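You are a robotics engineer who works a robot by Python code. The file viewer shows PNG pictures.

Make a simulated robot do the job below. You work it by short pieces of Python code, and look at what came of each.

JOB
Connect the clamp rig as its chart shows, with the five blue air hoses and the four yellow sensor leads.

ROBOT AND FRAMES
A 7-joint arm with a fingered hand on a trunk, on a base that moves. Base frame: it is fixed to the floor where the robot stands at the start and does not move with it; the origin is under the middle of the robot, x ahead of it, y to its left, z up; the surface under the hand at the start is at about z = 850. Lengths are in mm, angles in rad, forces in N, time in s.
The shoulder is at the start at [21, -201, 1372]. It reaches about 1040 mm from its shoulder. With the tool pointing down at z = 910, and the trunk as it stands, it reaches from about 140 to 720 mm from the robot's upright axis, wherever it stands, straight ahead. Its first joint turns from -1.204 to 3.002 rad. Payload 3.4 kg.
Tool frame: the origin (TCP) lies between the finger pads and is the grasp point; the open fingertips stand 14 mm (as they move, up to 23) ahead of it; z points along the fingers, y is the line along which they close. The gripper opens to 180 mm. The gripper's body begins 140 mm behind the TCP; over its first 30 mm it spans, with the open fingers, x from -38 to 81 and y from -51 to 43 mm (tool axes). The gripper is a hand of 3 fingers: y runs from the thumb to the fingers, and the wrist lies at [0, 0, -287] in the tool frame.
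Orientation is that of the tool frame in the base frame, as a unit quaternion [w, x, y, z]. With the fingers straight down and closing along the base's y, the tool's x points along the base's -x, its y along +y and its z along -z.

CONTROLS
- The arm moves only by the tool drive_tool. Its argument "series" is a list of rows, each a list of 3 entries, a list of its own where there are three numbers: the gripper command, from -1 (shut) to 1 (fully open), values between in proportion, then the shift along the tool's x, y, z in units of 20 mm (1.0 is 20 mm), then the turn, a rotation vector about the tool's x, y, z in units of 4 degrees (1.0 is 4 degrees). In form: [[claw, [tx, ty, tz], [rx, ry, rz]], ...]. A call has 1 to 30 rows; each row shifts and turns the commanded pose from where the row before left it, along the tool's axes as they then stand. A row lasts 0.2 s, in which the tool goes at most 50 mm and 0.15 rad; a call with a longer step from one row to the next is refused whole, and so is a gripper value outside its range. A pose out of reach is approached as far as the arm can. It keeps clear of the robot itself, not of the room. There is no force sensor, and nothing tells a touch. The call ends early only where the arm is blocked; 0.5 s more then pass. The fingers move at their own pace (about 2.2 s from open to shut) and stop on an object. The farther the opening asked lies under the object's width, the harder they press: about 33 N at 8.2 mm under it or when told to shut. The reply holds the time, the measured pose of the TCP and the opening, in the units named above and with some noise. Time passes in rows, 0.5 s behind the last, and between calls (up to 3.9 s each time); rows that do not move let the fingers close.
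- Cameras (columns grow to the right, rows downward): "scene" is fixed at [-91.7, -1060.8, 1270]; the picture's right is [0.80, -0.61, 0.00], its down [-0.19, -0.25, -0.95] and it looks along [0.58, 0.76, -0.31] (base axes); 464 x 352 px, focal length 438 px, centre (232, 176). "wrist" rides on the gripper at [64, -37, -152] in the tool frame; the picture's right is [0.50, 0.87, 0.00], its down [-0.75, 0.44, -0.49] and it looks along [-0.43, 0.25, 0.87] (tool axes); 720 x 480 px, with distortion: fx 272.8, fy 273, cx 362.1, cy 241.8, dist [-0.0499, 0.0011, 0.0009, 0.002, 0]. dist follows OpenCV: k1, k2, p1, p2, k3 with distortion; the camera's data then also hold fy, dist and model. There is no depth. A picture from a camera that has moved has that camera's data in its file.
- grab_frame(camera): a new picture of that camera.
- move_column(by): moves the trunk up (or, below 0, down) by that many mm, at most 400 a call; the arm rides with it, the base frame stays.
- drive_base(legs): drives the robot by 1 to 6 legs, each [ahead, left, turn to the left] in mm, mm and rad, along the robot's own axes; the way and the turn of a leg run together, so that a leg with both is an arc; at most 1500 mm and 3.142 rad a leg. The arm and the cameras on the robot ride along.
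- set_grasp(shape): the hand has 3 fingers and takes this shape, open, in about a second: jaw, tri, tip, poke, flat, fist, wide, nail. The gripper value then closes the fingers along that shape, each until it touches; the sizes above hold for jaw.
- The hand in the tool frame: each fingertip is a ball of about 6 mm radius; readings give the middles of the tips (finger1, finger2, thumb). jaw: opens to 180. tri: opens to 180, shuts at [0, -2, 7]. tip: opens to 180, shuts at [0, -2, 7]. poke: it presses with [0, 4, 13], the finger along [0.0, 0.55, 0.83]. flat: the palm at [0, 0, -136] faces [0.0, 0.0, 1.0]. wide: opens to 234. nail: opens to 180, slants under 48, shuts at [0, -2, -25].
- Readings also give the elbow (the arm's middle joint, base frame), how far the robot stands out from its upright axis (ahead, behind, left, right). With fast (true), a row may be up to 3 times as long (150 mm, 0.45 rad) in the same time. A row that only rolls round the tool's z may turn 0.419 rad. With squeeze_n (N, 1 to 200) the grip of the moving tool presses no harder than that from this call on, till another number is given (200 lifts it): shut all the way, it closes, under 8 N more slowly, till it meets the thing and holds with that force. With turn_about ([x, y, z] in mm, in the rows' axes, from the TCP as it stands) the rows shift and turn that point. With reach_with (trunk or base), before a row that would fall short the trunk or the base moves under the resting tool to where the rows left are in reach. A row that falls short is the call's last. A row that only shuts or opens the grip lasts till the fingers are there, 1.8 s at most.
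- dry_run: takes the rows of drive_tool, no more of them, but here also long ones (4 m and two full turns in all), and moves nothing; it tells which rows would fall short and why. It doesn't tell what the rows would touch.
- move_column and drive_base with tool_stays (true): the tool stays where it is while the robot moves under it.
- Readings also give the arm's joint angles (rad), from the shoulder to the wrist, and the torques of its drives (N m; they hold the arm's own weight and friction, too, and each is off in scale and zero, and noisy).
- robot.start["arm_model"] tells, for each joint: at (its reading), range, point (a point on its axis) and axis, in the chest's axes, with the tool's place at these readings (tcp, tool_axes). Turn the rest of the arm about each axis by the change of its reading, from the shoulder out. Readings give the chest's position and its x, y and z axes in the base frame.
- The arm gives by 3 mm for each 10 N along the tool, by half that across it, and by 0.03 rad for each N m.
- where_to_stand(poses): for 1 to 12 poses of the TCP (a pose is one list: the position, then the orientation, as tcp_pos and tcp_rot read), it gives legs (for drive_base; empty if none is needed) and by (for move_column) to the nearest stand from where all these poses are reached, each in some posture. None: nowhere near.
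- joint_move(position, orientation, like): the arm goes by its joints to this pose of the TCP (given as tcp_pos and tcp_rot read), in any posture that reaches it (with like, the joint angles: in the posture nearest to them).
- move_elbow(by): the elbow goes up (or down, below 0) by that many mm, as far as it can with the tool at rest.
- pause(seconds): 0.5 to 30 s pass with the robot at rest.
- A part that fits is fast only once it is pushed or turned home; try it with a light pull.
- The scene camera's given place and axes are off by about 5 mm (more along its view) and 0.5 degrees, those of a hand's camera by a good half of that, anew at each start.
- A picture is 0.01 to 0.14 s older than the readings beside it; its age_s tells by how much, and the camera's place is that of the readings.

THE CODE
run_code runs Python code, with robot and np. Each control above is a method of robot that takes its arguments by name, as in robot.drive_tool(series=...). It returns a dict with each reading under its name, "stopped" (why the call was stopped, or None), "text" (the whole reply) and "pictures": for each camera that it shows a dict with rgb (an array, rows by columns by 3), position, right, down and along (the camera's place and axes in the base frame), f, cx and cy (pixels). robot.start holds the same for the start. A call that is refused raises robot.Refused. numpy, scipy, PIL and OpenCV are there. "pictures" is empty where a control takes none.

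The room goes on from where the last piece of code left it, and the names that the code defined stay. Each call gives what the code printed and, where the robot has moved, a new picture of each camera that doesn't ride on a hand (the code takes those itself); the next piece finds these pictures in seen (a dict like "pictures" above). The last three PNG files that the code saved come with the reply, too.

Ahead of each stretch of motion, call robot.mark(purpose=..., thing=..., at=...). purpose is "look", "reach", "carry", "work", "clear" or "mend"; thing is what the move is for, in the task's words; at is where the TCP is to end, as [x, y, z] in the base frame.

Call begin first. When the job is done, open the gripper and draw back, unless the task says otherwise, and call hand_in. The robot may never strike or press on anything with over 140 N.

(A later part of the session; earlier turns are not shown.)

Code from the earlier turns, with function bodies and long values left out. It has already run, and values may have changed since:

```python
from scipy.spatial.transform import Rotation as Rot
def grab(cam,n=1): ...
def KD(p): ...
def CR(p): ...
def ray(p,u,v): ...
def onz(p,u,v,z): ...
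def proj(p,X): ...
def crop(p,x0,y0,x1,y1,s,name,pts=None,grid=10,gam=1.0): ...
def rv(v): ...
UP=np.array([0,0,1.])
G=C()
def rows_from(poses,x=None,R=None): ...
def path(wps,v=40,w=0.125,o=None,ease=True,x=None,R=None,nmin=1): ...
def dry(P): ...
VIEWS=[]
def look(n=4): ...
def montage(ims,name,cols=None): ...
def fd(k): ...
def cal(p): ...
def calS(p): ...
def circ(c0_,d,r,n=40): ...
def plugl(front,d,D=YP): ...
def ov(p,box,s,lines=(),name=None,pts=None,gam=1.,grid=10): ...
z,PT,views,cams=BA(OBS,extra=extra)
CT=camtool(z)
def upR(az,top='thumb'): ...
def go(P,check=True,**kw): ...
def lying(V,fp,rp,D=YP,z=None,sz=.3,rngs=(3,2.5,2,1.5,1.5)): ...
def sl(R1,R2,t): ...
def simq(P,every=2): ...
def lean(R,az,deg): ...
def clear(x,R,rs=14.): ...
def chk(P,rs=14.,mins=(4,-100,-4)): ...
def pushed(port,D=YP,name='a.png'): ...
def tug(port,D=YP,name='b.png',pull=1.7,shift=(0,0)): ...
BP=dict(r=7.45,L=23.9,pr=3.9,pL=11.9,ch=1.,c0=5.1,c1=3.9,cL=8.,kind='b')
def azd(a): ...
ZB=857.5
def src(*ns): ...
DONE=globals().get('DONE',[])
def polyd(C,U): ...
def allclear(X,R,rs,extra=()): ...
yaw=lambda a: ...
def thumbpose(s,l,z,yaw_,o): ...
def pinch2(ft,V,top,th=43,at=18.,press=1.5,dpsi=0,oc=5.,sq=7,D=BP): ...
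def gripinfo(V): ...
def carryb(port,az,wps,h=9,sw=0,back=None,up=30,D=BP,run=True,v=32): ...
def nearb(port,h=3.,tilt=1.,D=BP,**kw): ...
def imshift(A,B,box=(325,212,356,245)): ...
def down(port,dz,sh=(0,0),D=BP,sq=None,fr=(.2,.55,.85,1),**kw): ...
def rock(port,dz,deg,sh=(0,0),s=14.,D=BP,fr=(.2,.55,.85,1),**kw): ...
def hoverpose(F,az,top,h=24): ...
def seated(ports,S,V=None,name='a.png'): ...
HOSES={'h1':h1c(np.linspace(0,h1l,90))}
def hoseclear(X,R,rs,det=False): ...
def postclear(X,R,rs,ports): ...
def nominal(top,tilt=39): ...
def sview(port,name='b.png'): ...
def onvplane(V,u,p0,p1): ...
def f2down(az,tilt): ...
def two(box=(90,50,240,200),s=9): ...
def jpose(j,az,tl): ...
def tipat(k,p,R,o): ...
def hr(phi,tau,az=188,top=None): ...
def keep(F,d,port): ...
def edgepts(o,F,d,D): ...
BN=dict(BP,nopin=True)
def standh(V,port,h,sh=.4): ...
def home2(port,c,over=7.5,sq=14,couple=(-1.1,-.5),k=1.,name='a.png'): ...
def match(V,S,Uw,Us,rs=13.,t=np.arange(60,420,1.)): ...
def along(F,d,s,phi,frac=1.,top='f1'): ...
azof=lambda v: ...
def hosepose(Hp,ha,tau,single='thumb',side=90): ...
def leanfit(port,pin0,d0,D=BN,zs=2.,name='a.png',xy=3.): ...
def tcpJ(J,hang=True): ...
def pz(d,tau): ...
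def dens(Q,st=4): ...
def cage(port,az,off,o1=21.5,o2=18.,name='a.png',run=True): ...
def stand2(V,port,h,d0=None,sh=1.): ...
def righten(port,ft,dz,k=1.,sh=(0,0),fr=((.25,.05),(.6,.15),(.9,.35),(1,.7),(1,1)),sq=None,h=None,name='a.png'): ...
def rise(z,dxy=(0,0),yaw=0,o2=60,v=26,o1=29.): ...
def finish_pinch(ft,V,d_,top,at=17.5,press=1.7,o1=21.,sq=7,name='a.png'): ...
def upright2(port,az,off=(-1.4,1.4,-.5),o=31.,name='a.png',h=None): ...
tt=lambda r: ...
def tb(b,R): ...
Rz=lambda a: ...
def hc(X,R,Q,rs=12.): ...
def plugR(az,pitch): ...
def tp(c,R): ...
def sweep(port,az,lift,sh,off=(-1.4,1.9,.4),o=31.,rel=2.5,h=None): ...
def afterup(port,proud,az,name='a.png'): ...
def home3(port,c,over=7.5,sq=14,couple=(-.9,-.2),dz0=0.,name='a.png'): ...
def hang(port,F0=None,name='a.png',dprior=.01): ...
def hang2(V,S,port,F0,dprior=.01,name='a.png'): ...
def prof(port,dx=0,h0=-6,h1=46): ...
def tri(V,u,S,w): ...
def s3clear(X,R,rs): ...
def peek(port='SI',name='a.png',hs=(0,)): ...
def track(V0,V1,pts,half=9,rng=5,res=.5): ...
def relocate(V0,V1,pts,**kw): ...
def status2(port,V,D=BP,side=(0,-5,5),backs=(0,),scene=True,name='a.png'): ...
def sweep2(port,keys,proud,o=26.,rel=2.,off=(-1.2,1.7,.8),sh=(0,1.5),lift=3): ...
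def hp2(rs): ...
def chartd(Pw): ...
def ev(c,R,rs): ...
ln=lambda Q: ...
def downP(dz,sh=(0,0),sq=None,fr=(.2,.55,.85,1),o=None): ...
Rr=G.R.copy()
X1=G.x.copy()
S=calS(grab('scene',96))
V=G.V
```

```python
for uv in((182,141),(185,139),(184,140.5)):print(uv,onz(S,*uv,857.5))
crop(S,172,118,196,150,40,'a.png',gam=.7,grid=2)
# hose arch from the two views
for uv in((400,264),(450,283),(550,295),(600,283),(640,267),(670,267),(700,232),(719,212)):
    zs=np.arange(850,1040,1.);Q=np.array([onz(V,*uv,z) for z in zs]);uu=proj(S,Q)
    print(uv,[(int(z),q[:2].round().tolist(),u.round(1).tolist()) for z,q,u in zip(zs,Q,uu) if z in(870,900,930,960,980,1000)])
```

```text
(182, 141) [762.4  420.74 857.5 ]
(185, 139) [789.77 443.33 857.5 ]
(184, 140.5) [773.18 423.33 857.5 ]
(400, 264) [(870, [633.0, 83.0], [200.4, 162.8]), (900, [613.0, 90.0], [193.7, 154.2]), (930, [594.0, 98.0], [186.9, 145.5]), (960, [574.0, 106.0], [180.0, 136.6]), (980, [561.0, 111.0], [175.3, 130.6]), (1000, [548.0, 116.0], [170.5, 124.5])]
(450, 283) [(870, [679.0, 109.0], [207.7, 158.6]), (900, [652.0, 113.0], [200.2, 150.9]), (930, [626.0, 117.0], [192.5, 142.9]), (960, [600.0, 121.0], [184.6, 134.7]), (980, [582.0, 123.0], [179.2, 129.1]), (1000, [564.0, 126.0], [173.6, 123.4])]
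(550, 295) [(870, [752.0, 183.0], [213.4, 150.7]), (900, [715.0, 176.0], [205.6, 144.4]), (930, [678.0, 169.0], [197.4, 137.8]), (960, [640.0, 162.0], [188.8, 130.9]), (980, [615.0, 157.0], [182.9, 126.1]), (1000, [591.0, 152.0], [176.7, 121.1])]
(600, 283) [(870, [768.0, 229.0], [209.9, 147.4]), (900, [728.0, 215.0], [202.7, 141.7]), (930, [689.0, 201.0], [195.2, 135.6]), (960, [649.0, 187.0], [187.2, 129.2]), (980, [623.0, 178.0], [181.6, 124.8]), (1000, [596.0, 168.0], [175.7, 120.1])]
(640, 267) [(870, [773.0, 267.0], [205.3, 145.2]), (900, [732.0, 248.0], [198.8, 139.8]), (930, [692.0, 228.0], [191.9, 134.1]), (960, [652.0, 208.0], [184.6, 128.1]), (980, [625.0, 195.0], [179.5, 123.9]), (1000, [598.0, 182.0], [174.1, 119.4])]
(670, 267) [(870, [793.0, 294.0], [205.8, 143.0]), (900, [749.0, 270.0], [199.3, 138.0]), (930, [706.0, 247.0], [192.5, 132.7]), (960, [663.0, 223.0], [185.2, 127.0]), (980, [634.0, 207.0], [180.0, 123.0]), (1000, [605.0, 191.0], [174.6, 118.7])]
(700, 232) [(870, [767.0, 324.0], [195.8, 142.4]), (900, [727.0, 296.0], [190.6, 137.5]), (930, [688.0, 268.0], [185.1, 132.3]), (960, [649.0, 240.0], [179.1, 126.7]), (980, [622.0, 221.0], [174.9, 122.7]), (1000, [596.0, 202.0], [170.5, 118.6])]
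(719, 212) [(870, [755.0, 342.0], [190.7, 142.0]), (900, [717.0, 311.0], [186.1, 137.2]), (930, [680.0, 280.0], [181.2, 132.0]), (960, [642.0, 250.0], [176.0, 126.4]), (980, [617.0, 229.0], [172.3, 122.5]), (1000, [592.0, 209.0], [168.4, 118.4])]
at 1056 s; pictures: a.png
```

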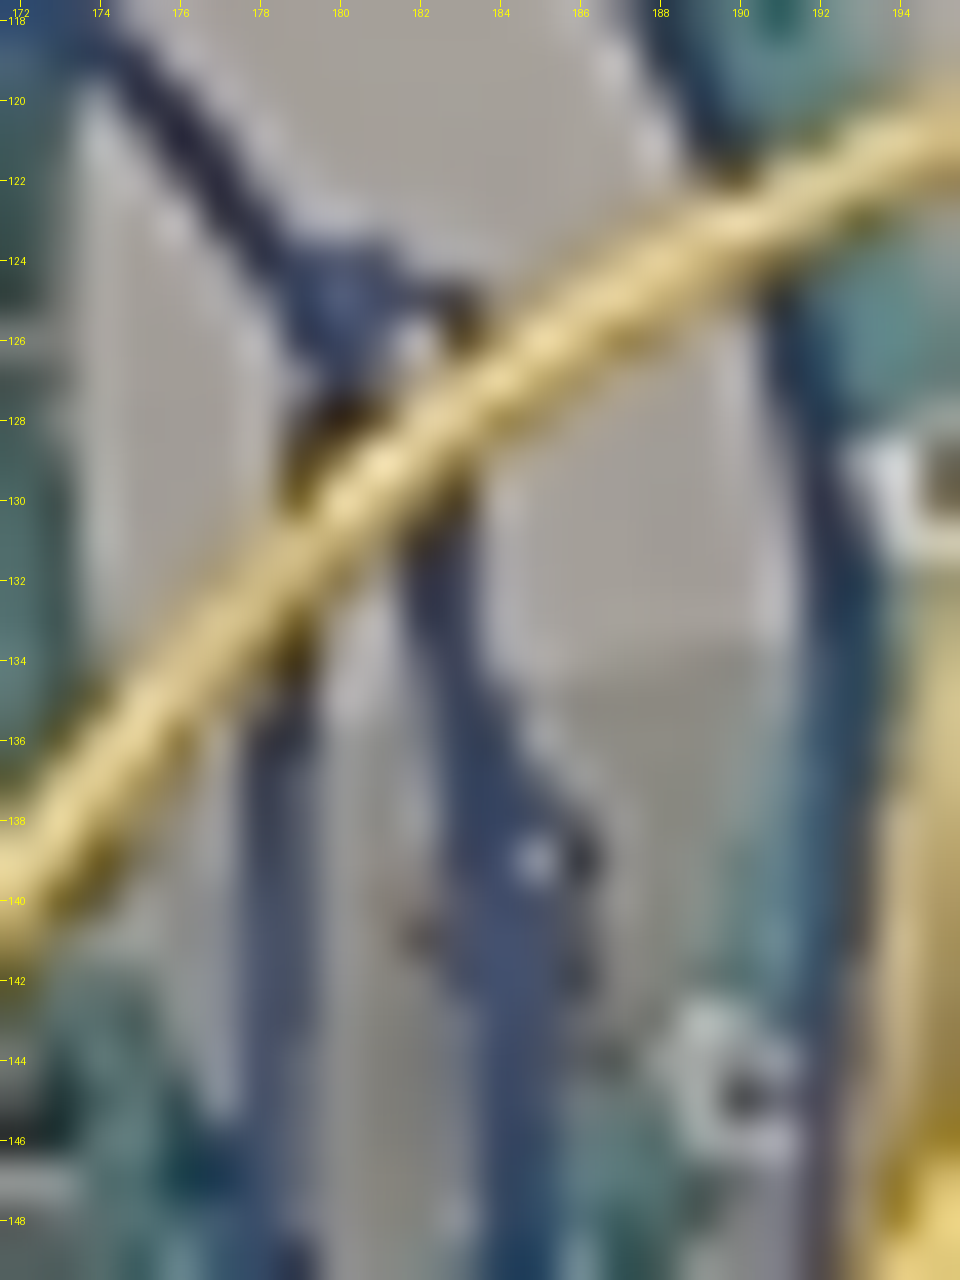

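```python
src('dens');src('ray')
def onplane(V,uv,p,az):
    a=onz(V,*uv,860.);b=V['position'];n=azd(az+90);t=((p-b)@n)/((a-b)@n);return b+(a-b)*t
for az in(53,57,61):
    Q=np.array([onplane(V,uv,PT['P'],az) for uv in((356,227),(362,240),(378,254),(400,265),(430,277),(470,287),(550,295),(600,283),(640,267),(670,267),(700,232),(719,212))])
    print(az,[q.round().tolist() for q in Q]);print(proj(S,Q).round(1).tolist())
```

```text
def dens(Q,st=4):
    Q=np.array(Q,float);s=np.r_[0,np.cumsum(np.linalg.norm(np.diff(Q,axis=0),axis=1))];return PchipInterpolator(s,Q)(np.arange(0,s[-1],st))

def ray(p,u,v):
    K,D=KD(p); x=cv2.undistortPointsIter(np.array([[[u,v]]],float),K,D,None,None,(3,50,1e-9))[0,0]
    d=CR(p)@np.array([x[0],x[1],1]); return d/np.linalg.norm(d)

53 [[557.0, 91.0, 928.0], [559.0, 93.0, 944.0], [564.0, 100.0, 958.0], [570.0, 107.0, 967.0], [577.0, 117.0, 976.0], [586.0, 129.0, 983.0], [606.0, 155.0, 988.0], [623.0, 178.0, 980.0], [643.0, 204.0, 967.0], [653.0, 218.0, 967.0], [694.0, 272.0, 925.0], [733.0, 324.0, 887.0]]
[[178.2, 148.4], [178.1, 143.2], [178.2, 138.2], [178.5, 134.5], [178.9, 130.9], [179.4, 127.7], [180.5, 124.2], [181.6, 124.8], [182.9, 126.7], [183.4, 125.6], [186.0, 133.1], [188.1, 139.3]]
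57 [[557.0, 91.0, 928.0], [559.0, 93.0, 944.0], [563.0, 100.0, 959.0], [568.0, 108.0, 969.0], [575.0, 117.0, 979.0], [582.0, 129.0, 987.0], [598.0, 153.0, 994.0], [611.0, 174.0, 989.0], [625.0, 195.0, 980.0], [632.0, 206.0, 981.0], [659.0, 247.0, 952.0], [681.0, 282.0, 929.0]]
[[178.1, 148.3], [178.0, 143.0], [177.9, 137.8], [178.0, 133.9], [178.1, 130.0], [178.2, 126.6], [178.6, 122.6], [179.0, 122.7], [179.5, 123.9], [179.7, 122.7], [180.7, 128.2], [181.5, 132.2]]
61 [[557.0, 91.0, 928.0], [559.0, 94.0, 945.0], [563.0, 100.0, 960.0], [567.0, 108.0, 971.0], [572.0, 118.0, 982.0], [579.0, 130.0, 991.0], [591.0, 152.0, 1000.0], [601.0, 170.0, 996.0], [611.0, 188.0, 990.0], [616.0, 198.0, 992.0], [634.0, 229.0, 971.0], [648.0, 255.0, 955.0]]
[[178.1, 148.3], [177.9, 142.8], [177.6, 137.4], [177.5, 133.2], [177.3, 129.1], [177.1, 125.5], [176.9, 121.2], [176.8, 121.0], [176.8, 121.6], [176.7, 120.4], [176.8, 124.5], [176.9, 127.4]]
at 1056 s; pictures: none, as the robot has not moved
```

```python
Q=np.array([PT['P']+UP*31.7]+[onplane(V,uv,PT['P'],54.7) for uv in((362,240),(378,254),(400,265),(430,277),(470,287),(550,295),(600,283),(655,267),(700,232),(719,212))])
print(Q.round(),ln(Q));rem=426-ln(Q);e=Q[-1];dz=e[2]-858;hh=np.sqrt(rem**2-dz**2);E=np.r_[(e+azd(57)*hh)[:2],858];print(rem,E,proj(S,E))
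HOSES['h5']=dens(np.r_[Q,[E]])
X0=G.x.copy();R0=G.R.copy();Rz=lambda a:rv(UP*np.radians(a))@R0
P=[(X0-UP*1,R0,29.)]+path([(X0+[0,2,28],Rz(3)),(X0+[0,10,62],Rz(5)),(X0+[8,30,100],Rz(0)),((600,180,1045),Rz(-25)),((655,255,1030),lean(Rz(-60),235,12))],v=24,w=.12,o=[29,30,32,32,32],x=X0-UP*1)
P=[(a,b,max(c,29)) for a,b,c in P]
for x_,R_,o in P:
    rs=4.3+o*.56;hc_=hoseclear(x_+[0,2,2.5],R_,rs);print(x_.round(),hc_['h5'],min(hc_['h4']),round(clear(x_,R_,rs)[0]))
print(dry(P)[:80]);simq(P,4)
```

```text
[[556.  90. 929.]
 [559.  93. 944.]
 [564. 100. 958.]
 [569. 108. 968.]
 [576. 117. 977.]
 [585. 129. 985.]
 [602. 154. 991.]
 [618. 176. 984.]
 [639. 206. 973.]
 [677. 260. 938.]
 [708. 304. 907.]] 311.08257556036915
114.91742443963085 [764.65 390.69 858.  ] [[186.38 142.24]]
[558.  88. 919.] [17, 16, 15, 70, 110] 23 72
[558.  89. 930.] [13, 12, 10, 81, 119] 23 78
[558.  91. 953.] [8, 10, 14, 102, 139] 23 88
[558.  96. 976.] [7, 11, 21, 122, 158] 27 99
[559. 105. 998.] [15, 18, 32, 142, 177] 37 109
[ 565.  116. 1018.] [26, 27, 40, 159, 192] 53 115
[ 571.  130. 1028.] [32, 32, 43, 167, 199] 73 117
[ 581.  147. 1037.] [38, 36, 47, 174, 206] 95 118
[ 591.  165. 1043.] [47, 39, 50, 180, 213] 115 118
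[ 601.  181. 1045.] [53, 42, 54, 183, 219] 131 118
[ 610.  196. 1045.] [58, 45, 58, 184, 223] 142 119
[ 620.  210. 1044.] [62, 48, 63, 184, 228] 152 120
[ 630.  224. 1042.] [67, 50, 66, 184, 230] 162 122
[ 640.  237. 1039.] [70, 50, 69, 182, 231] 171 125
[ 650.  249. 1034.] [72, 49, 70, 177, 230] 179 128
[ 655.  255. 1030.] [73, 49, 71, 174, 229] 182 130
every row is in reach
fingertips at the last pose, as now bent (base frame): [[6
0 [ 1.21  0.89 -1.62  1.44  1.38 -1.23  0.18] 0.0 0.0 [ 233.  -17. 1336.] [ 560.   90. 1206.]
4 [ 1.32  0.93 -1.58  1.57  1.42 -1.36  0.19] 0.0 0.0 [ 229.  -29. 1367.] [ 562.  106. 1286.]
8 [ 1.38  0.81 -1.55  1.53  1.45 -1.46  0.64] 0.0 0.0 [ 266.    4. 1379.] [ 594.  166. 1330.]
12 [ 1.37  0.72 -1.51  1.43  1.48 -1.37  1.07] 0.0 0.0 [ 288.   34. 1370.] [ 618.  193. 1328.]
15 [ 1.33  0.68 -1.48  1.39  1.46 -1.27  1.33] 0.0 0.0 [ 294.   46. 1357.] [ 624.  204. 1311.]
at 1056 s; pictures: scene
```

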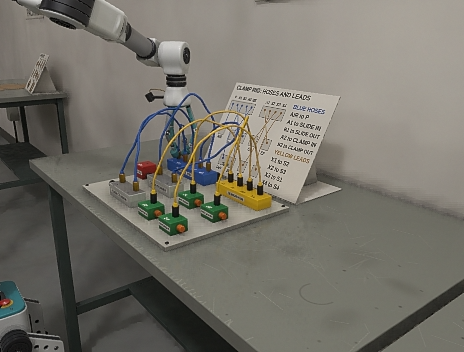

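```python
def quat(R):
    q=Rot.from_matrix(R).as_quat();return [float(q[3]),float(q[0]),float(q[1]),float(q[2])]
cpk=np.array([757,383,865.])
for thaz,tau in((78,38),(60,38),(90,38),(78,45)):
    Rk=hr(thaz,tau,237,'thumb');Xk=cpk-Rk@[0,0,7]
    rows=rows_from([(np.array([600,180,1045.]),Rz(-25),30),(np.array([700,310,980.]),hr(120,25,237,'thumb'),30),(Xk,Rk,30)])
    print(thaz,tau,robot.dry_run(series=rows)['text'][:500])
Rk=hr(78,38,237,'thumb');Xk=cpk-Rk@[0,0,7];Ra=upR(200,'thumb');Xa=PT['AIR']+UP*52
r=robot.where_to_stand(poses=[list(Xk)+quat(Rk),list(Xa)+quat(Ra)]);print(r['text'])
print(G.last['text'])
```

```text
78 38 every row is in reach
fingertips at the last pose, as now bent (base frame): [[766.0, 377.0, 870.0], [748.0, 381.0, 866.0], [759.0, 393.0, 878.0]]
60 38 every row is in reach
fingertips at the last pose, as now bent (base frame): [[764.0, 375.0, 868.0], [748.0, 384.0, 868.0], [762.0, 392.0, 878.0]]
90 38 every row is in reach
fingertips at the last pose, as now bent (base frame): [[767.0, 378.0, 871.0], [749.0, 379.0, 866.0], [756.0, 394.0, 877.0]]
78 45 every row is in reach
fingertips at the last pose, as now bent (base frame): [[766.0, 377.0, 870.0], [749.0, 382.0, 866.0], [758.0, 392.0, 879.0]]
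legs: []
by: -400.0
time_s: 1055.9
tcp_pos: [558.3, 88.6, 920.8]
tcp_rot: [-0.002, 0.545, 0.838, 0.001]
opening: 13.4
shape: jaw
fingertips: [[8.4, 4.8, 6.6], [-9.1, 5.3, 6.5], [0.4, -12.1, 6.2]]
joint angles: [1.213, 0.901, -1.623, 1.48, 1.368, -1.223, 0.211]
joint torques: [19.3, 5.69, 7.98, 1.42, -0.72, -0.66, -0.04]
elbow: [226.6, -21.3, 1339.5]
joints allow a turn about the tool's z of: [2.793, -3.142]
trunk travel left (down, up): [-539.0, 3.0]
robot x, y, heading: [-41.7, 456.8, 0.007]
stands out: [655.0, 274.0, 260.0, 561.0]
chest position: [-38.6, 452.2, 1431.3]
chest axes: [[1.0, 0.007, -0.0028], [-0.0069, 1.0, 0.0049], [0.0029, -0.0049, 1.0]]
at 1056 s; pictures: scene
```

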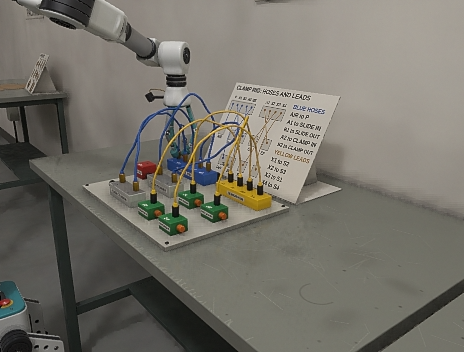

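```python
Xv=np.array([716,332,962.]);Rv=hr(100,30,237,'thumb')
P=[(X0-UP*1,R0,29.)]+path([(X0+[0,2,28],Rz(3)),(X0+[0,10,62],Rz(5)),(X0+[8,30,100],Rz(0)),((605,185,1042),Rz(-27)),((668,268,1015),lean(Rz(-68),237,15)),(Xv,Rv)],v=26,w=.125,o=[29,30,32,32,32,32],x=X0-UP*1)
P=[(a,b,max(c,29)) for a,b,c in P];print(len(P))
for x_,R_,o in P[::2]+P[-1:]:
    rs=4.3+o*.56;hc_=hoseclear(x_+[0,2,2.5],R_,rs);print(x_.round(),hc_['h5'],min(hc_['h4']),round(clear(x_,R_,rs)[0]))
print(dry(P)[:80]);simq(P,6)
q=dict(V);q.pop('_c',None);q['position']=Xv+Rv@CT['position'];q['right'],q['down'],q['along']=(Rv@CR(CT)).T;print(proj(q,[E,E+40*azd(57),E+40*azd(140),E+40*azd(-40)]))
```

```text
22
[558.  88. 919.] [17, 16, 15, 70, 110] 23 72
[558.  91. 956.] [8, 10, 15, 105, 141] 23 90
[ 561.  108. 1006.] [19, 22, 35, 149, 183] 42 112
[ 576.  138. 1031.] [32, 32, 43, 168, 201] 82 116
[ 598.  174. 1041.] [48, 37, 49, 179, 213] 124 115
[ 619.  205. 1040.] [56, 43, 57, 180, 222] 148 115
[ 639.  232. 1032.] [61, 42, 60, 174, 223] 166 118
[ 659.  257. 1021.] [66, 41, 65, 164, 221] 179 127
[ 678.  281. 1008.] [69, 42, 71, 149, 218] 190 137
[695. 304. 990.] [67, 37, 73, 128, 205] 206 135
[712. 327. 968.] [60, 33, 71, 105, 187] 224 133
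[716. 332. 962.] [57, 33, 69, 99, 182] 222 133
every row is in reach
fingertips at the last pose, as now bent (base frame): [[7
0 [ 1.21  0.89 -1.62  1.44  1.38 -1.23  0.18] 0.0 0.0 [ 233.  -17. 1336.] [ 560.   90. 1206.]
6 [ 1.36  0.88 -1.56  1.57  1.44 -1.43  0.44] 0.0 0.0 [ 249.  -14. 1376.] [ 579.  139. 1318.]
12 [ 1.35  0.69 -1.5   1.37  1.49 -1.35  1.11] 0.0 0.0 [ 293.   43. 1363.] [ 626.  193. 1316.]
18 [ 1.22  0.59 -1.4   1.22  1.49 -1.07  1.69] 0.0 0.0 [ 301.   75. 1320.] [ 640.  205. 1253.]
21 [ 1.14  0.54 -1.36  1.16  1.48 -0.93  1.91] 0.0 0.0 [ 300.   90. 1295.] [ 638.  212. 1211.]
[[362.71 152.3 ]
 [352.72 114.61]
 [324.05 159.43]
 [402.99 145.09]]
at 1056 s; pictures: scene
```

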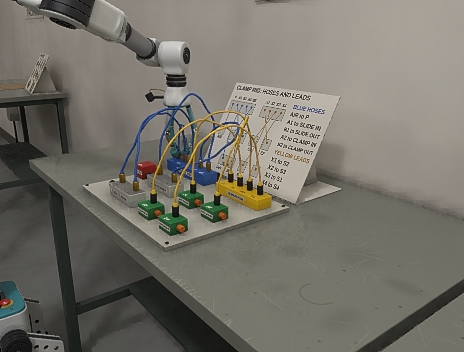

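```python
robot.mark(purpose='clear',thing='fifth blue hose, plug in P',at=P[5][0].tolist())
go(P[:6]+P[6:]) if False else None
robot.mark(purpose='reach',thing='fifth blue hose, second plug',at=Xv.tolist())
go(P)
V=cal(look(8));G.V=V;S=calS(grab('scene',64));G.S=S
crop(V,0,0,720,480,2,'b.png',grid=50,gam=.8)
montage([ov(S,(166,118,206,166),22,[circ(PT[k]+UP*h,UP,7.3) for k in('P','A1') for h in(0,23.7)],gam=.8,grid=2),crop(V,300,100,430,240,7,None,gam=.7)],'a.png')
```

```text
t 1060.9 stop None tcp [716.3 331.7 967.8] err [ 0.3 -0.3  5.8] rot err [ 0.57 -0.56 -0.29] open 32.4
  tips [[18.2, 10.9, 6.6], [-19.0, 10.6, 7.1], [-0.3, -22.0, 7.3]] q [1.127, 0.552, -1.337, 1.196, 1.442, -0.929, 1.944]
at 1061 s; pictures: scene, b.png, a.png
```

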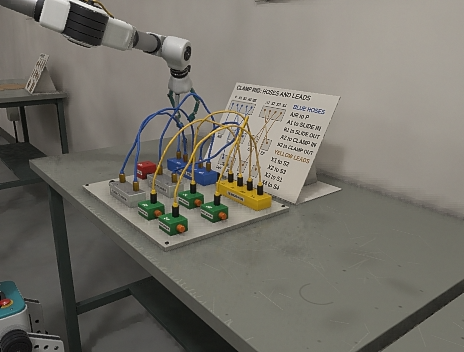

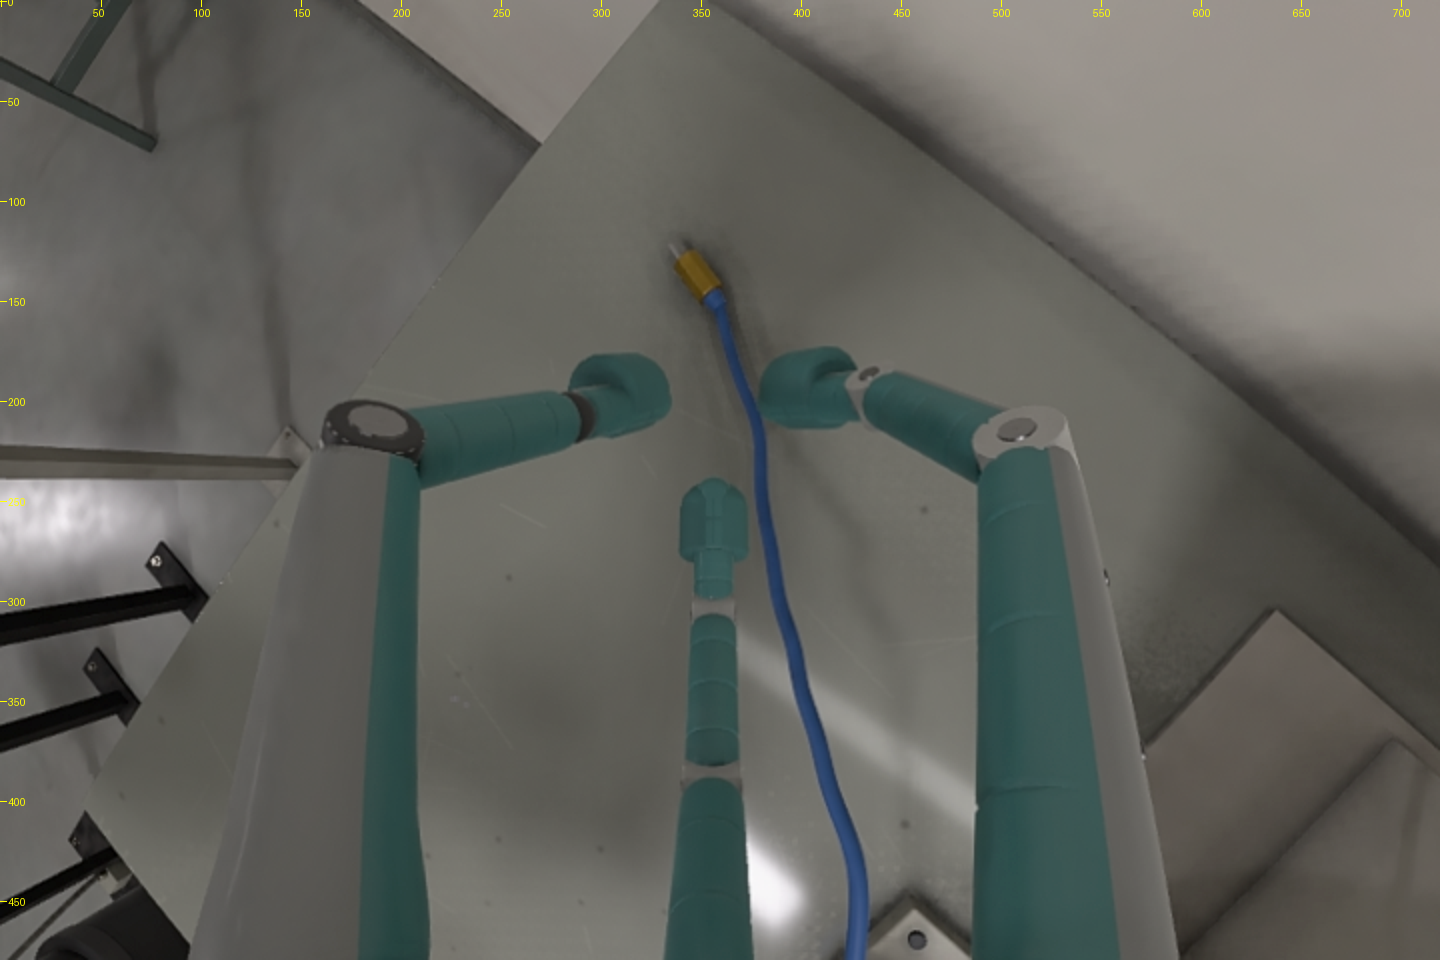

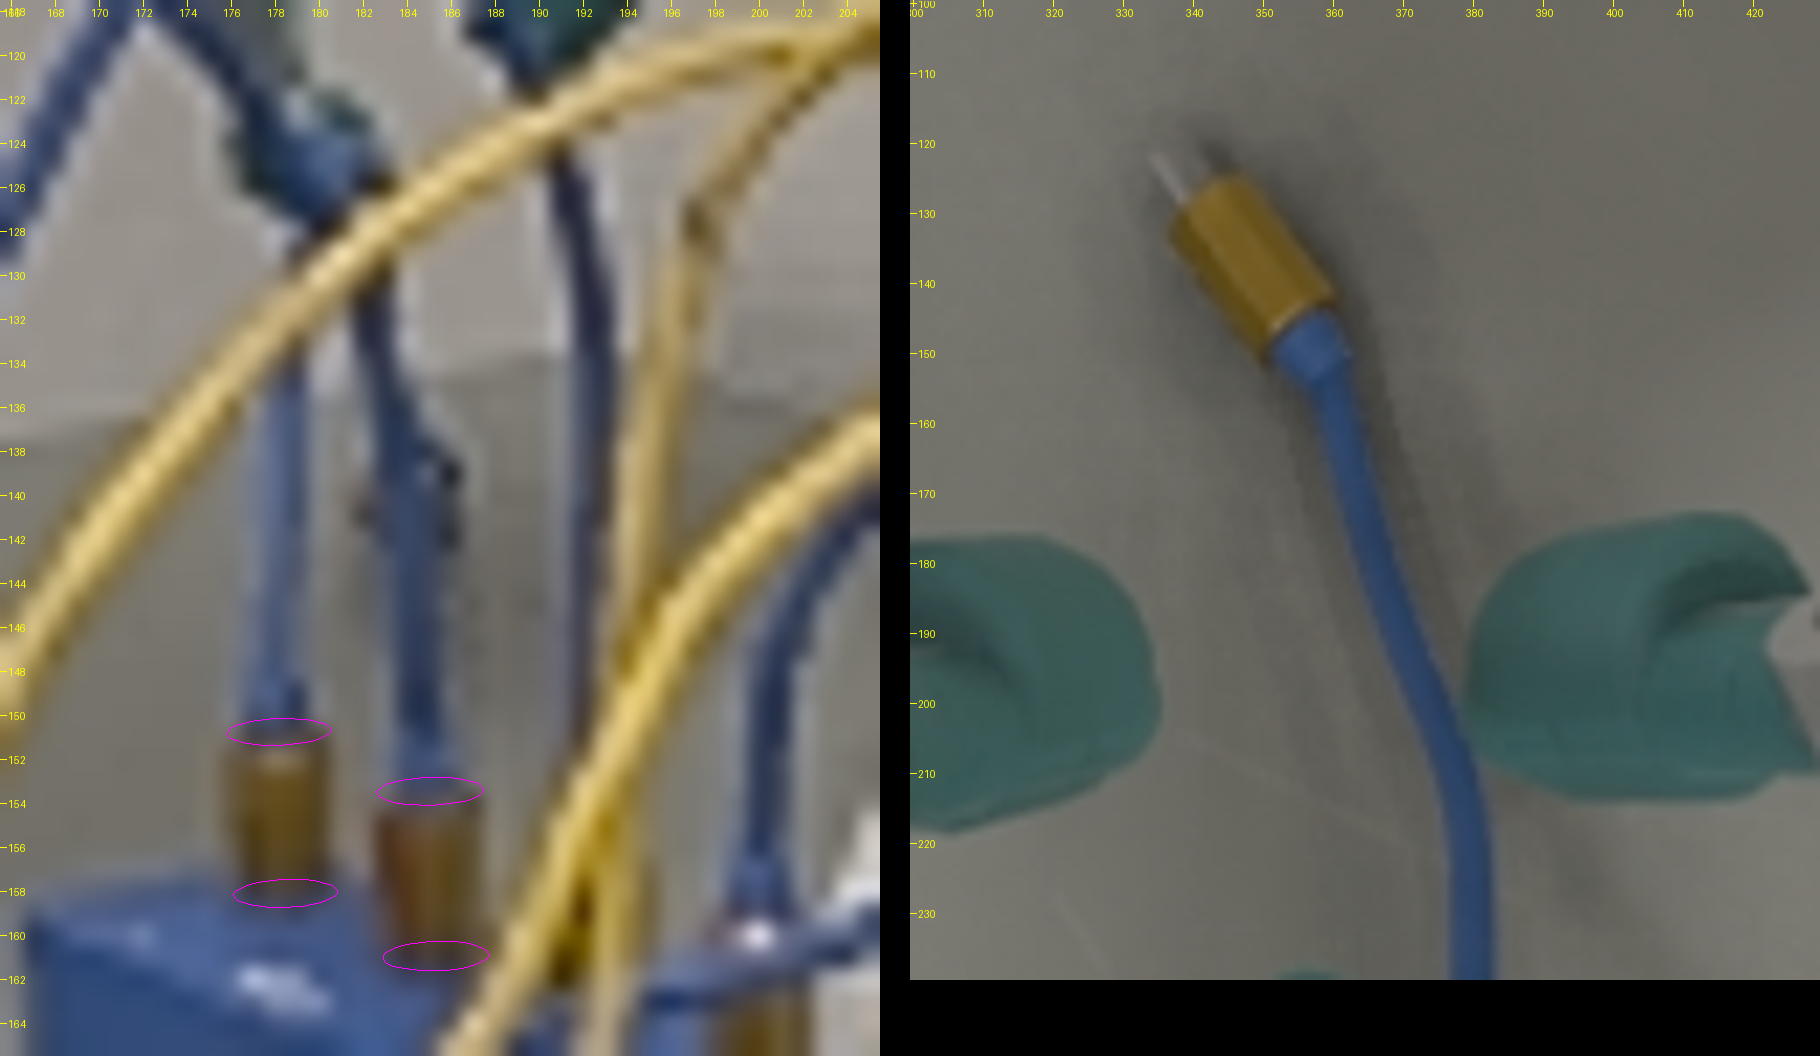

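```python
DONE
V=cal(look(16));G.V=V
print(V['tool'][0]-G.x)
ft=lying(V,(341.5,127.5),(355,147),BP,z=ZB,sz=.5)
Ff,df=ft['F'],ft['d'];Jf=Ff-df*31.7;print(Jf,np.linalg.norm((Jf-PT['P'])[:2]),np.degrees(np.arctan2(*(Jf-PT['P'])[1::-1])))
# centre and width of the hose per image row
im=V['rgb'].astype(float);bl=im[...,2]-im[...,0]
rowsH=[];uc=360
for v in range(160,470,8):
    seg=bl[v-1:v+2,int(uc)-14:int(uc)+15].mean(0);xs=np.arange(int(uc)-14,int(uc)+15)
    bg=np.median(np.r_[seg[:3],seg[-3:]]);w=np.clip(seg-bg,0,None);pk=np.sort(w)[-4:].mean();m=w>pk*.15
    c_=(w*xs*m).sum()/(w*m).sum();wd=np.clip(w/pk,0,1)[m].sum();uc=c_;rowsH.append((c_,v,wd))
rowsH=np.array(rowsH)
for c_,v,wd in rowsH[::2]:
    q=onplane(V,(c_,v),Jf,np.degrees(np.arctan2(*(Jf-PT['P'])[1::-1])));dep=(q-V['position'])@V['along'];print(round(c_,1),v,round(wd,2),q.round(),'dia if on plane %.1f'%(wd*dep/272.8))
ov(V,(325,110,395,190),12,plugl(Ff,df,BP),'a.png',gam=.7)
```

```text
[-1.62 -0.42  6.32]
F [769.49 426.23 857.47] az 76.8 dz -0.01 sd [0.15 0.29 0.48 0.01 0.02] rms 0.17 [78]
[762.27 395.36 857.84] 368.6356140893838 56.069609902321965
360.9 160.0 6.19 [757. 388. 863.] dia if on plane 6.2
365.1 176.0 6.31 [749. 375. 859.] dia if on plane 6.4
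371.5 192.0 6.77 [743. 367. 822.] dia if on plane 7.7
380.7 208.0 9.85 [742. 366. 683.] dia if on plane 16.2
379.8 224.0 6.35 [722. 336. 815.] dia if on plane 7.4
380.0 240.0 6.61 [711. 320. 873.] dia if on plane 6.3
374.8 256.0 10.49 [705. 310. 953.] dia if on plane 6.9
381.6 272.0 7.71 [698. 299. 934.] dia if on plane 5.6
387.2 288.0 7.18 [690. 287. 920.] dia if on plane 5.6
390.2 304.0 7.76 [684. 279. 929.] dia if on plane 5.8
395.4 320.0 7.52 [675. 266. 918.] dia if on plane 5.9
398.6 336.0 7.69 [669. 257. 924.] dia if on plane 5.8
402.4 352.0 8.24 [662. 247. 925.] dia if on plane 6.2
407.7 368.0 8.22 [652. 232. 913.] dia if on plane 6.5
411.8 384.0 8.35 [645. 221. 913.] dia if on plane 6.6
416.3 400.0 8.7 [635. 207. 907.] dia if on plane 7.1
422.4 416.0 8.96 [619. 183. 884.] dia if on plane 8.0
427.2 432.0 9.04 [606. 164. 873.] dia if on plane 8.4
429.0 448.0 9.56 [608. 166. 897.] dia if on plane 8.0
428.5 464.0 10.1 [618. 181. 937.] dia if on plane 7.1
at 1061 s; pictures: a.png
```

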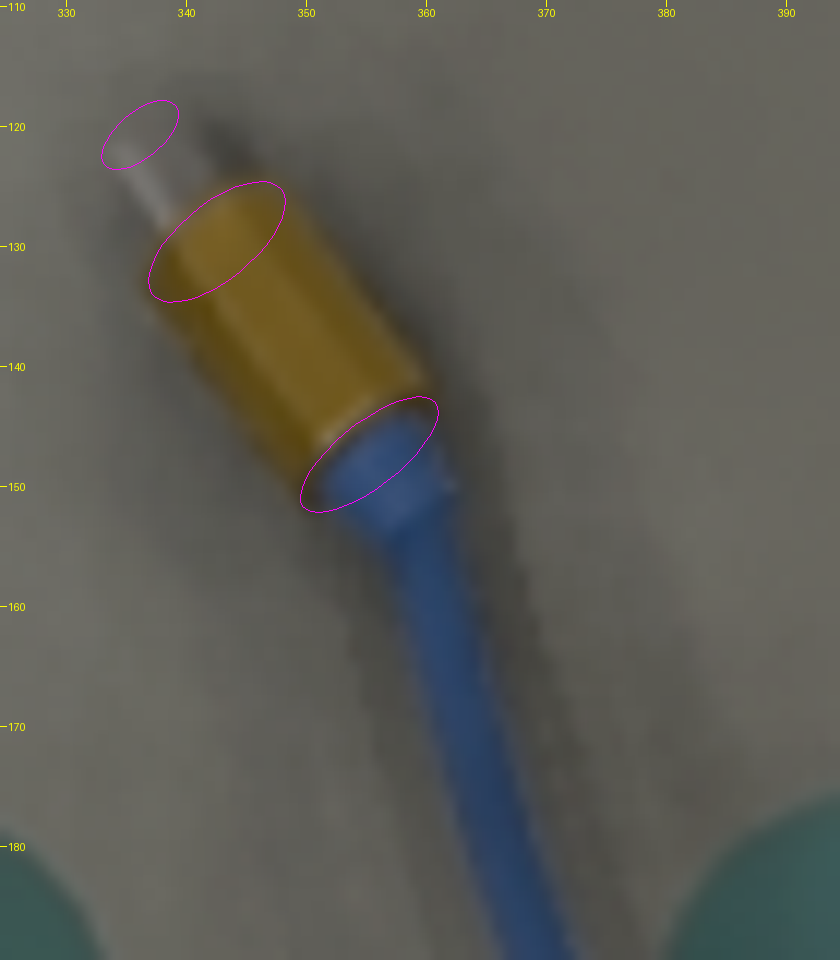

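```python
K_,D_=KD(V)
for v,wd in((160,6.0),(176,6.1),(224,6.35),(240,6.6),(288,7.0),(320,7.3),(368,7.9),(400,8.3),(432,8.9),(464,10.1)):
    c_=np.interp(v,rowsH[:,1],rowsH[:,0]);r_=ray(V,c_,v);print(v,(V['position']+r_/(r_@V['along'])*6.15*272.8/wd).round())
for i in range(478,505):
    X_,R_=VIEWS[i]['cmd'];th=R_@fd('thumb');print(i,X_.round(),'lean %.0f to az %.0f'%(np.degrees(np.arccos(-R_[2,2])),np.degrees(np.arctan2(-R_[1,2],-R_[0,2]))),'thumb az %.0f'%np.degrees(np.arctan2(th[1],th[0])),np.linalg.norm(VIEWS[i]['tips'][:,:2],axis=1).round(1))
```

```text
160 [758. 391. 856.]
176 [749. 375. 860.]
224 [722. 330. 868.]
240 [712. 319. 878.]
288 [685. 285. 892.]
320 [671. 263. 901.]
368 [653. 233. 917.]
400 [643. 215. 926.]
432 [636. 199. 939.]
464 [631. 196. 962.]
478 [ 327. -100.  973.] lean 1 to az 16 thumb az -132 [9.  7.5 5. ]
479 [ 327. -100.  973.] lean 1 to az 16 thumb az -132 [9.  7.5 5. ]
480 [ 327. -100.  973.] lean 1 to az 16 thumb az -132 [9.  7.5 5. ]
481 [ 327. -100.  973.] lean 1 to az 16 thumb az -132 [9.  7.5 5. ]
482 [ 327. -100.  973.] lean 1 to az 16 thumb az -132 [9.  7.5 5. ]
483 [ 327. -100.  973.] lean 1 to az 16 thumb az -132 [9.  7.5 5. ]
484 [ 327. -100.  973.] lean 1 to az 16 thumb az -132 [9.  7.5 5. ]
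485 [ 327. -100.  973.] lean 1 to az 16 thumb az -132 [9.  7.5 5. ]
486 [ 327. -100.  973.] lean 1 to az 16 thumb az -132 [9.  7.5 5. ]
487 [ 327. -100.  973.] lean 1 to az 16 thumb az -132 [9.  7.5 5. ]
488 [ 327. -103.  965.] lean 1 to az 16 thumb az -132 [9.  7.5 5. ]
489 [ 327. -103.  965.] lean 1 to az 16 thumb az -132 [9.  7.5 5. ]
490 [ 327. -103.  965.] lean 1 to az 16 thumb az -132 [9.  7.5 5. ]
491 [ 327. -103.  965.] lean 1 to az 16 thumb az -132 [9.  7.5 5. ]
492 [ 327. -103.  965.] lean 1 to az 16 thumb az -132 [9.  7.5 5. ]
493 [ 327. -103.  965.] lean 1 to az 16 thumb az -132 [9.  7.5 5. ]
494 [ 327. -103.  965.] lean 1 to az 16 thumb az -132 [9.  7.5 5. ]
495 [ 327. -103.  965.] lean 1 to az 16 thumb az -132 [9.  7.5 5. ]
496 [ 327. -103.  965.] lean 1 to az 16 thumb az -132 [9.  7.5 5. ]
497 [ 327. -103.  958.] lean 1 to az 16 thumb az -132 [7.6 7.5 5. ]
498 [ 327. -102.  954.] lean 1 to az 16 thumb az -132 [8.6 5.8 3. ]
499 [ 329. -102.  950.] lean 1 to az 16 thumb az -132 [8.6 5.8 3. ]
500 [ 328. -102.  943.] lean 1 to az 16 thumb az -132 [8.2 5.8 3. ]
501 [ 326. -102.  942.] lean 1 to az 16 thumb az -132 [8.2 5.8 3. ]
502 [ 328. -102.  950.] lean 1 to az 16 thumb az -132 [7.7 5.8 3.9]
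503 [ 328. -102.  953.] lean 1 to az 16 thumb az -132 [7.7 5.8 3.4]
504 [ 286. -132.  973.] lean 1 to az 16 thumb az -132 [23.5 22.8 22.8]
at 1061 s; pictures: none, as the robot has not moved
```

```python
last=None;idx=[]
for i in range(425,479):
    X_,R_=VIEWS[i]['cmd'];th=R_@fd('thumb')
    if last is None or np.linalg.norm(X_-last)>.1 or abs(VIEWS[i]['tips']-VIEWS[i-1]['tips']).max()>1:
        idx.append(i);print(i,X_.round(),'lean %.0f to az %.0f'%(np.degrees(np.arccos(-R_[2,2])),np.degrees(np.arctan2(-R_[1,2],-R_[0,2]))),'thumb az %.0f'%np.degrees(np.arctan2(th[1],th[0])),np.linalg.norm(VIEWS[i]['tips'][:,:2],axis=1).round(1))
    last=X_
```

```text
425 [729. 312. 937.] lean 28 to az -174 thumb az 123 [6.1 8.5 2.5]
428 [ 326. -101. 1016.] lean 0 to az -180 thumb az -112 [6.6 7.9 2.5]
440 [328. -95. 975.] lean 0 to az -180 thumb az -112 [6.6 7.9 2.5]
450 [329. -95. 965.] lean 0 to az -180 thumb az -112 [6.6 7.9 2.5]
451 [329. -95. 961.] lean 0 to az -180 thumb az -112 [6.6 7.9 2.8]
453 [ 325. -104.  945.] lean 0 to az -180 thumb az -112 [19.  19.8 20.2]
455 [ 300. -106.  917.] lean 0 to az -180 thumb az -128 [ 8.7  8.6 10.1]
456 [ 259. -120.  965.] lean 0 to az -180 thumb az -128 [8.5 7.2 7.8]
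467 [ 299. -114.  920.] lean 21 to az 58 thumb az -133 [8.6 7.5 7.8]
468 [ 291. -124.  918.] lean 21 to az 58 thumb az -133 [19.4 20.8 19.5]
469 [ 282. -134.  887.] lean 23 to az 56 thumb az -138 [17.9 17.3 16.9]
470 [ 281. -133.  889.] lean 23 to az 56 thumb az -138 [9.6 6.5 5.9]
471 [ 327. -100.  973.] lean 1 to az 16 thumb az -132 [9.  7.5 5. ]
at 1061 s; pictures: none, as the robot has not moved
```

```python
last=None
for i in range(410,426):
    X_,R_=VIEWS[i]['cmd'];th=R_@fd('thumb')
    print(i,X_.round(),'lean %.0f to az %.0f'%(np.degrees(np.arccos(-R_[2,2])),np.degrees(np.arctan2(-R_[1,2],-R_[0,2]))),'thumb az %.0f'%np.degrees(np.arctan2(th[1],th[0])),np.linalg.norm(VIEWS[i]['tips'][:,:2],axis=1).round(1))
montage([crop(VIEWS[i],290,140,450,300,4,None,grid=0,gam=.7) for i in (422,423,424,469,470,471)],'a.png',cols=3)
```

```text
410 [729. 312. 937.] lean 28 to az -174 thumb az 123 [6.1 8.5 2.5]
411 [729. 312. 937.] lean 28 to az -174 thumb az 123 [6.1 8.5 2.5]
412 [729. 312. 937.] lean 28 to az -174 thumb az 123 [6.1 8.5 2.5]
413 [729. 312. 937.] lean 28 to az -174 thumb az 123 [6.1 8.5 2.5]
414 [729. 312. 937.] lean 28 to az -174 thumb az 123 [6.1 8.5 2.5]
415 [729. 312. 937.] lean 28 to az -174 thumb az 123 [6.1 8.5 2.5]
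416 [729. 312. 937.] lean 28 to az -174 thumb az 123 [6.1 8.5 2.5]
417 [729. 312. 937.] lean 28 to az -174 thumb az 123 [6.1 8.5 2.5]
418 [729. 312. 937.] lean 28 to az -174 thumb az 123 [6.1 8.5 2.5]
419 [729. 312. 937.] lean 28 to az -174 thumb az 123 [6.1 8.5 2.5]
420 [729. 312. 937.] lean 28 to az -174 thumb az 123 [6.1 8.5 2.5]
421 [729. 312. 937.] lean 28 to az -174 thumb az 123 [6.1 8.5 2.5]
422 [729. 312. 937.] lean 28 to az -174 thumb az 123 [6.1 8.5 2.5]
423 [729. 312. 937.] lean 28 to az -174 thumb az 123 [6.1 8.5 2.5]
424 [729. 312. 937.] lean 28 to az -174 thumb az 123 [6.1 8.5 2.5]
425 [729. 312. 937.] lean 28 to az -174 thumb az 123 [6.1 8.5 2.5]
at 1061 s; pictures: a.png
```

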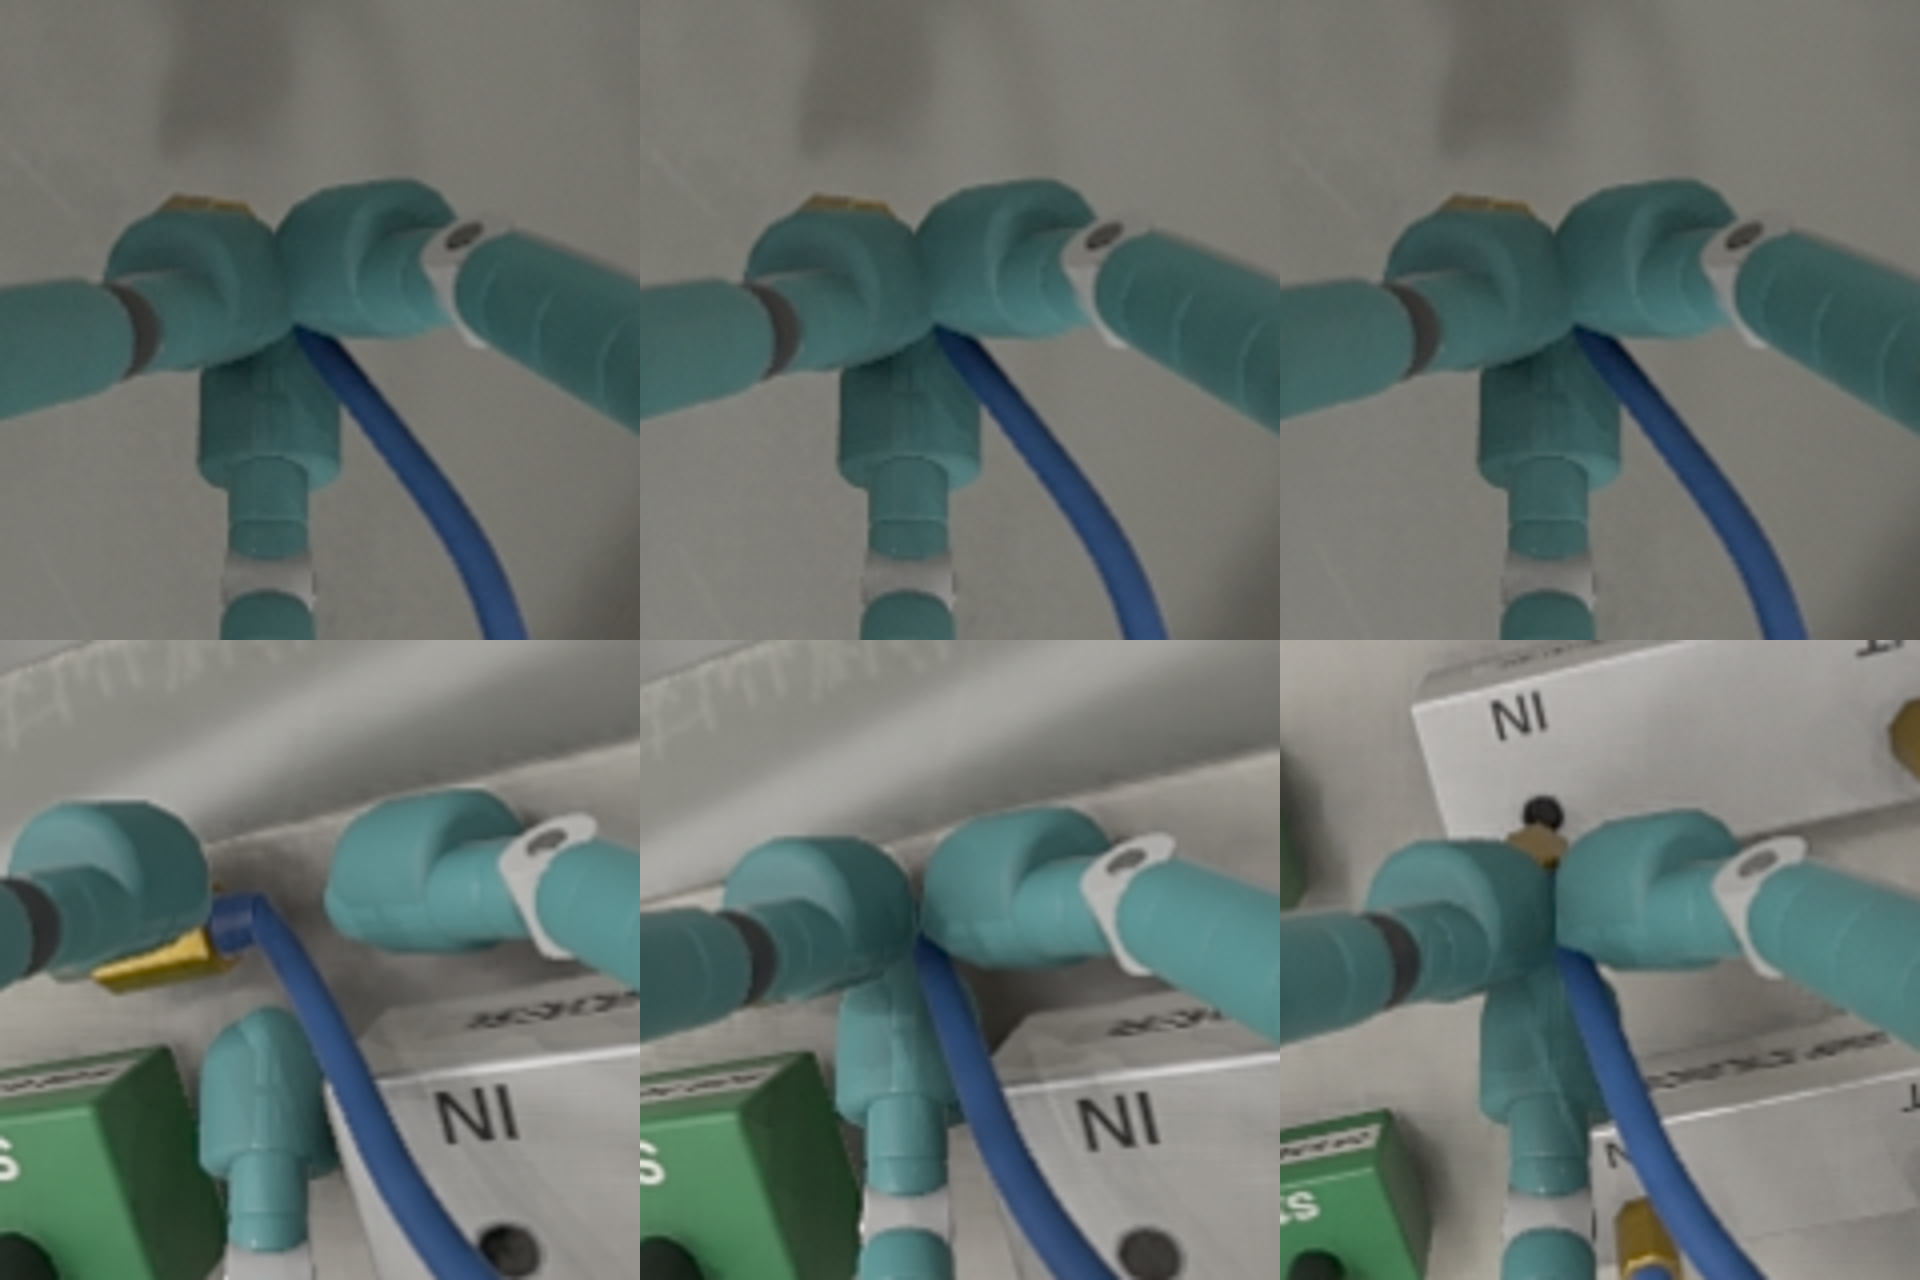

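```python
HOSES['h5']=dens(np.r_[Q[:9],[[668,255,925],[685,283,900],[712,319,879],[735,353,865],[Jf[0],Jf[1],858]]]);print(ln(HOSES['h5']))
G.thing='fifth blue hose, second plug'
azl=76.8;Fl=Ff.copy()
Xh,Rh=hoverpose(Fl,azl,'thumb',h=25);Xh=Xh-np.array([-1.,0,5.])
Pq=path([(Xh+[-8,-16,26],sl(G.R,Rh,.7)),(Xh,Rh)],v=22,w=.11,o=[29,27])
chk(Pq,18)
for x_,R_,o in Pq[::2]+[(Xh-UP*26,Rh,27)]:print(x_.round(),hoseclear(x_+[0,0,5],R_,19)['h5'])
simq(Pq+[(Xh-UP*27,Rh,27)],3)
robot.mark(purpose='reach',thing=G.thing,at=(Xh-UP*25).tolist())
go(Pq)
V=cal(look(12));G.V=V;print(V['tool'][0]-G.x)
crop(V,0,0,720,480,2,'b.png',grid=50,gam=.8);ov(V,(320,160,440,280),8,plugl(Fl,azd(azl),BP),'a.png',gam=.7)
```

```text
432.95495325003554
rows 7 min clearance chart/rig/table [ 56.38 180.8   17.5 ] [6 6 6]
would fall short: row 4, 5, 6, 7 (row 4: the arm is stretched; short by 14.0 mm and 0.07 rad; the last pose is in reach with the trunk moved by -300.0 mm; with reach_with the robot looks for a place from which the rows are in reach)
[723. 341. 957.] [77, 52, 86, 99, 184]
[745. 371. 935.] [64, 52, 76, 89, 178]
[760. 395. 909.] [39, 35, 57, 78, 165]
[766. 408. 886.] [22, 20, 45, 62, 148]
[766. 408. 860.] [14, 12, 28, 43, 130]
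0 [ 1.12  0.49 -1.31  1.06  1.51 -0.95  1.87] 0.0 0.0 [ 305.  109. 1289.] [ 648.  213. 1204.]
3 [ 1.14  0.13 -0.97  0.36  1.59 -1.06  1.55] 10.7 1.7 [ 338.  237. 1290.] [ 679.  217. 1151.]
6 [ 1.06  0.12 -0.79  0.35  1.57 -1.02  1.64] 37.9 6.0 [ 327.  239. 1265.] [ 658.  218. 1103.]
7 [ 1.03  0.11 -0.79  0.35  1.57 -0.98  1.63] 45.6 7.0 [ 322.  240. 1254.] [ 647.  222. 1081.]
Traceback (most recent call last):
  File "code678", line 10, in <module>
    go(Pq)
    ~~^^^^
  File "code44", line 5, in go
    if not t.startswith('every row'): raise RuntimeError(t)
                                      ^^^^^^^^^^^^^^^^^^^^^
RuntimeError: would fall short: row 4, 5, 6, 7 (row 4: the arm is stretched; short by 14.0 mm and 0.07 rad; the last pose is in reach with the trunk moved by -300.0 mm; with reach_with the robot looks for a place from which the rows are in reach)
fingertips at the last pose, as now bent (base frame): [[785.0, 402.0, 879.0], [748.0, 410.0, 878.0], [771.0, 428.0, 903.0]]
at 1061 s; pictures: scene
```

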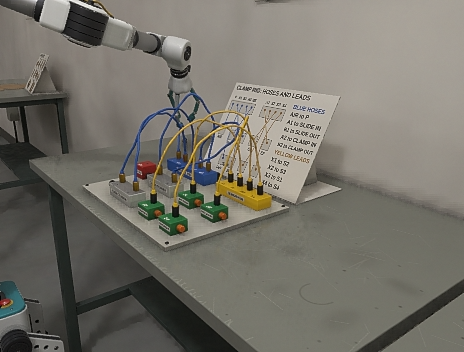

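```python
S=calS(grab('scene',16));crop(S,0,150,240,352,6,'a.png',gam=.7,grid=20)
crop(cal(VIEWS[505]),200,0,720,300,3,'b.png',gam=.7,grid=50)
print(robot.start['text'][:900])
for uv in((57,200),(75,350),(60,345),(35,315),(0,290)):print(uv,[onz(S,*uv,z).round() for z in(0,150,300,800)])
```

```text
time_s: 0.0
tcp_pos: [323.7, -470.8, 1168.1]
tcp_rot: [0.0, 0.0, 1.0, 0.0]
opening: 179.8
shape: jaw
fingertips: [[82.4, 48.5, 6.2], [-83.2, 48.0, 6.9], [0.3, -96.2, 7.2]]
joint angles: [1.297, 1.765, -1.038, 2.347, 1.787, -1.723, -0.96]
joint torques: [4.57, 4.56, 7.97, -0.99, -0.68, -0.04, -0.09]
elbow: [-20.2, -581.9, 1403.0]
trunk travel left (down, up): [-477.0, 65.0]
robot x, y, heading: [-0.9, 1.3, 0.003]
stands out: [416.0, 257.0, 238.0, 668.0]
chest position: [0.8, -7.4, 1370.3]
chest axes: [[1.0, 0.0, -0.0032], [0.0, 1.0, 0.006], [0.0032, -0.006, 1.0]]
(57, 200) [array([ 729., 2374.,    0.]), array([ 632., 1968.,  150.]), array([ 534., 1562.,  300.]), array([210., 208., 800.])]
(75, 350) [array([283., 548.,   0.]), array([239., 357., 150.]), array([194., 167., 300.]), array([  45., -469.,  800.])]
(60, 345) [array([242., 617.,   0.]), array([202., 419., 150.]), array([162., 220., 300.]), array([  29., -443.,  800.])]
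(35, 315) [array([209., 902.,   0.]), array([173., 670., 150.]), array([137., 437., 300.]), array([  17., -337.,  800.])]
(0, 290) [array([ 117., 1233.,    0.]), array([ 92., 962., 150.]), array([ 67., 690., 300.]), array([ -17., -215.,  800.])]
at 1061 s; pictures: a.png, b.png
```

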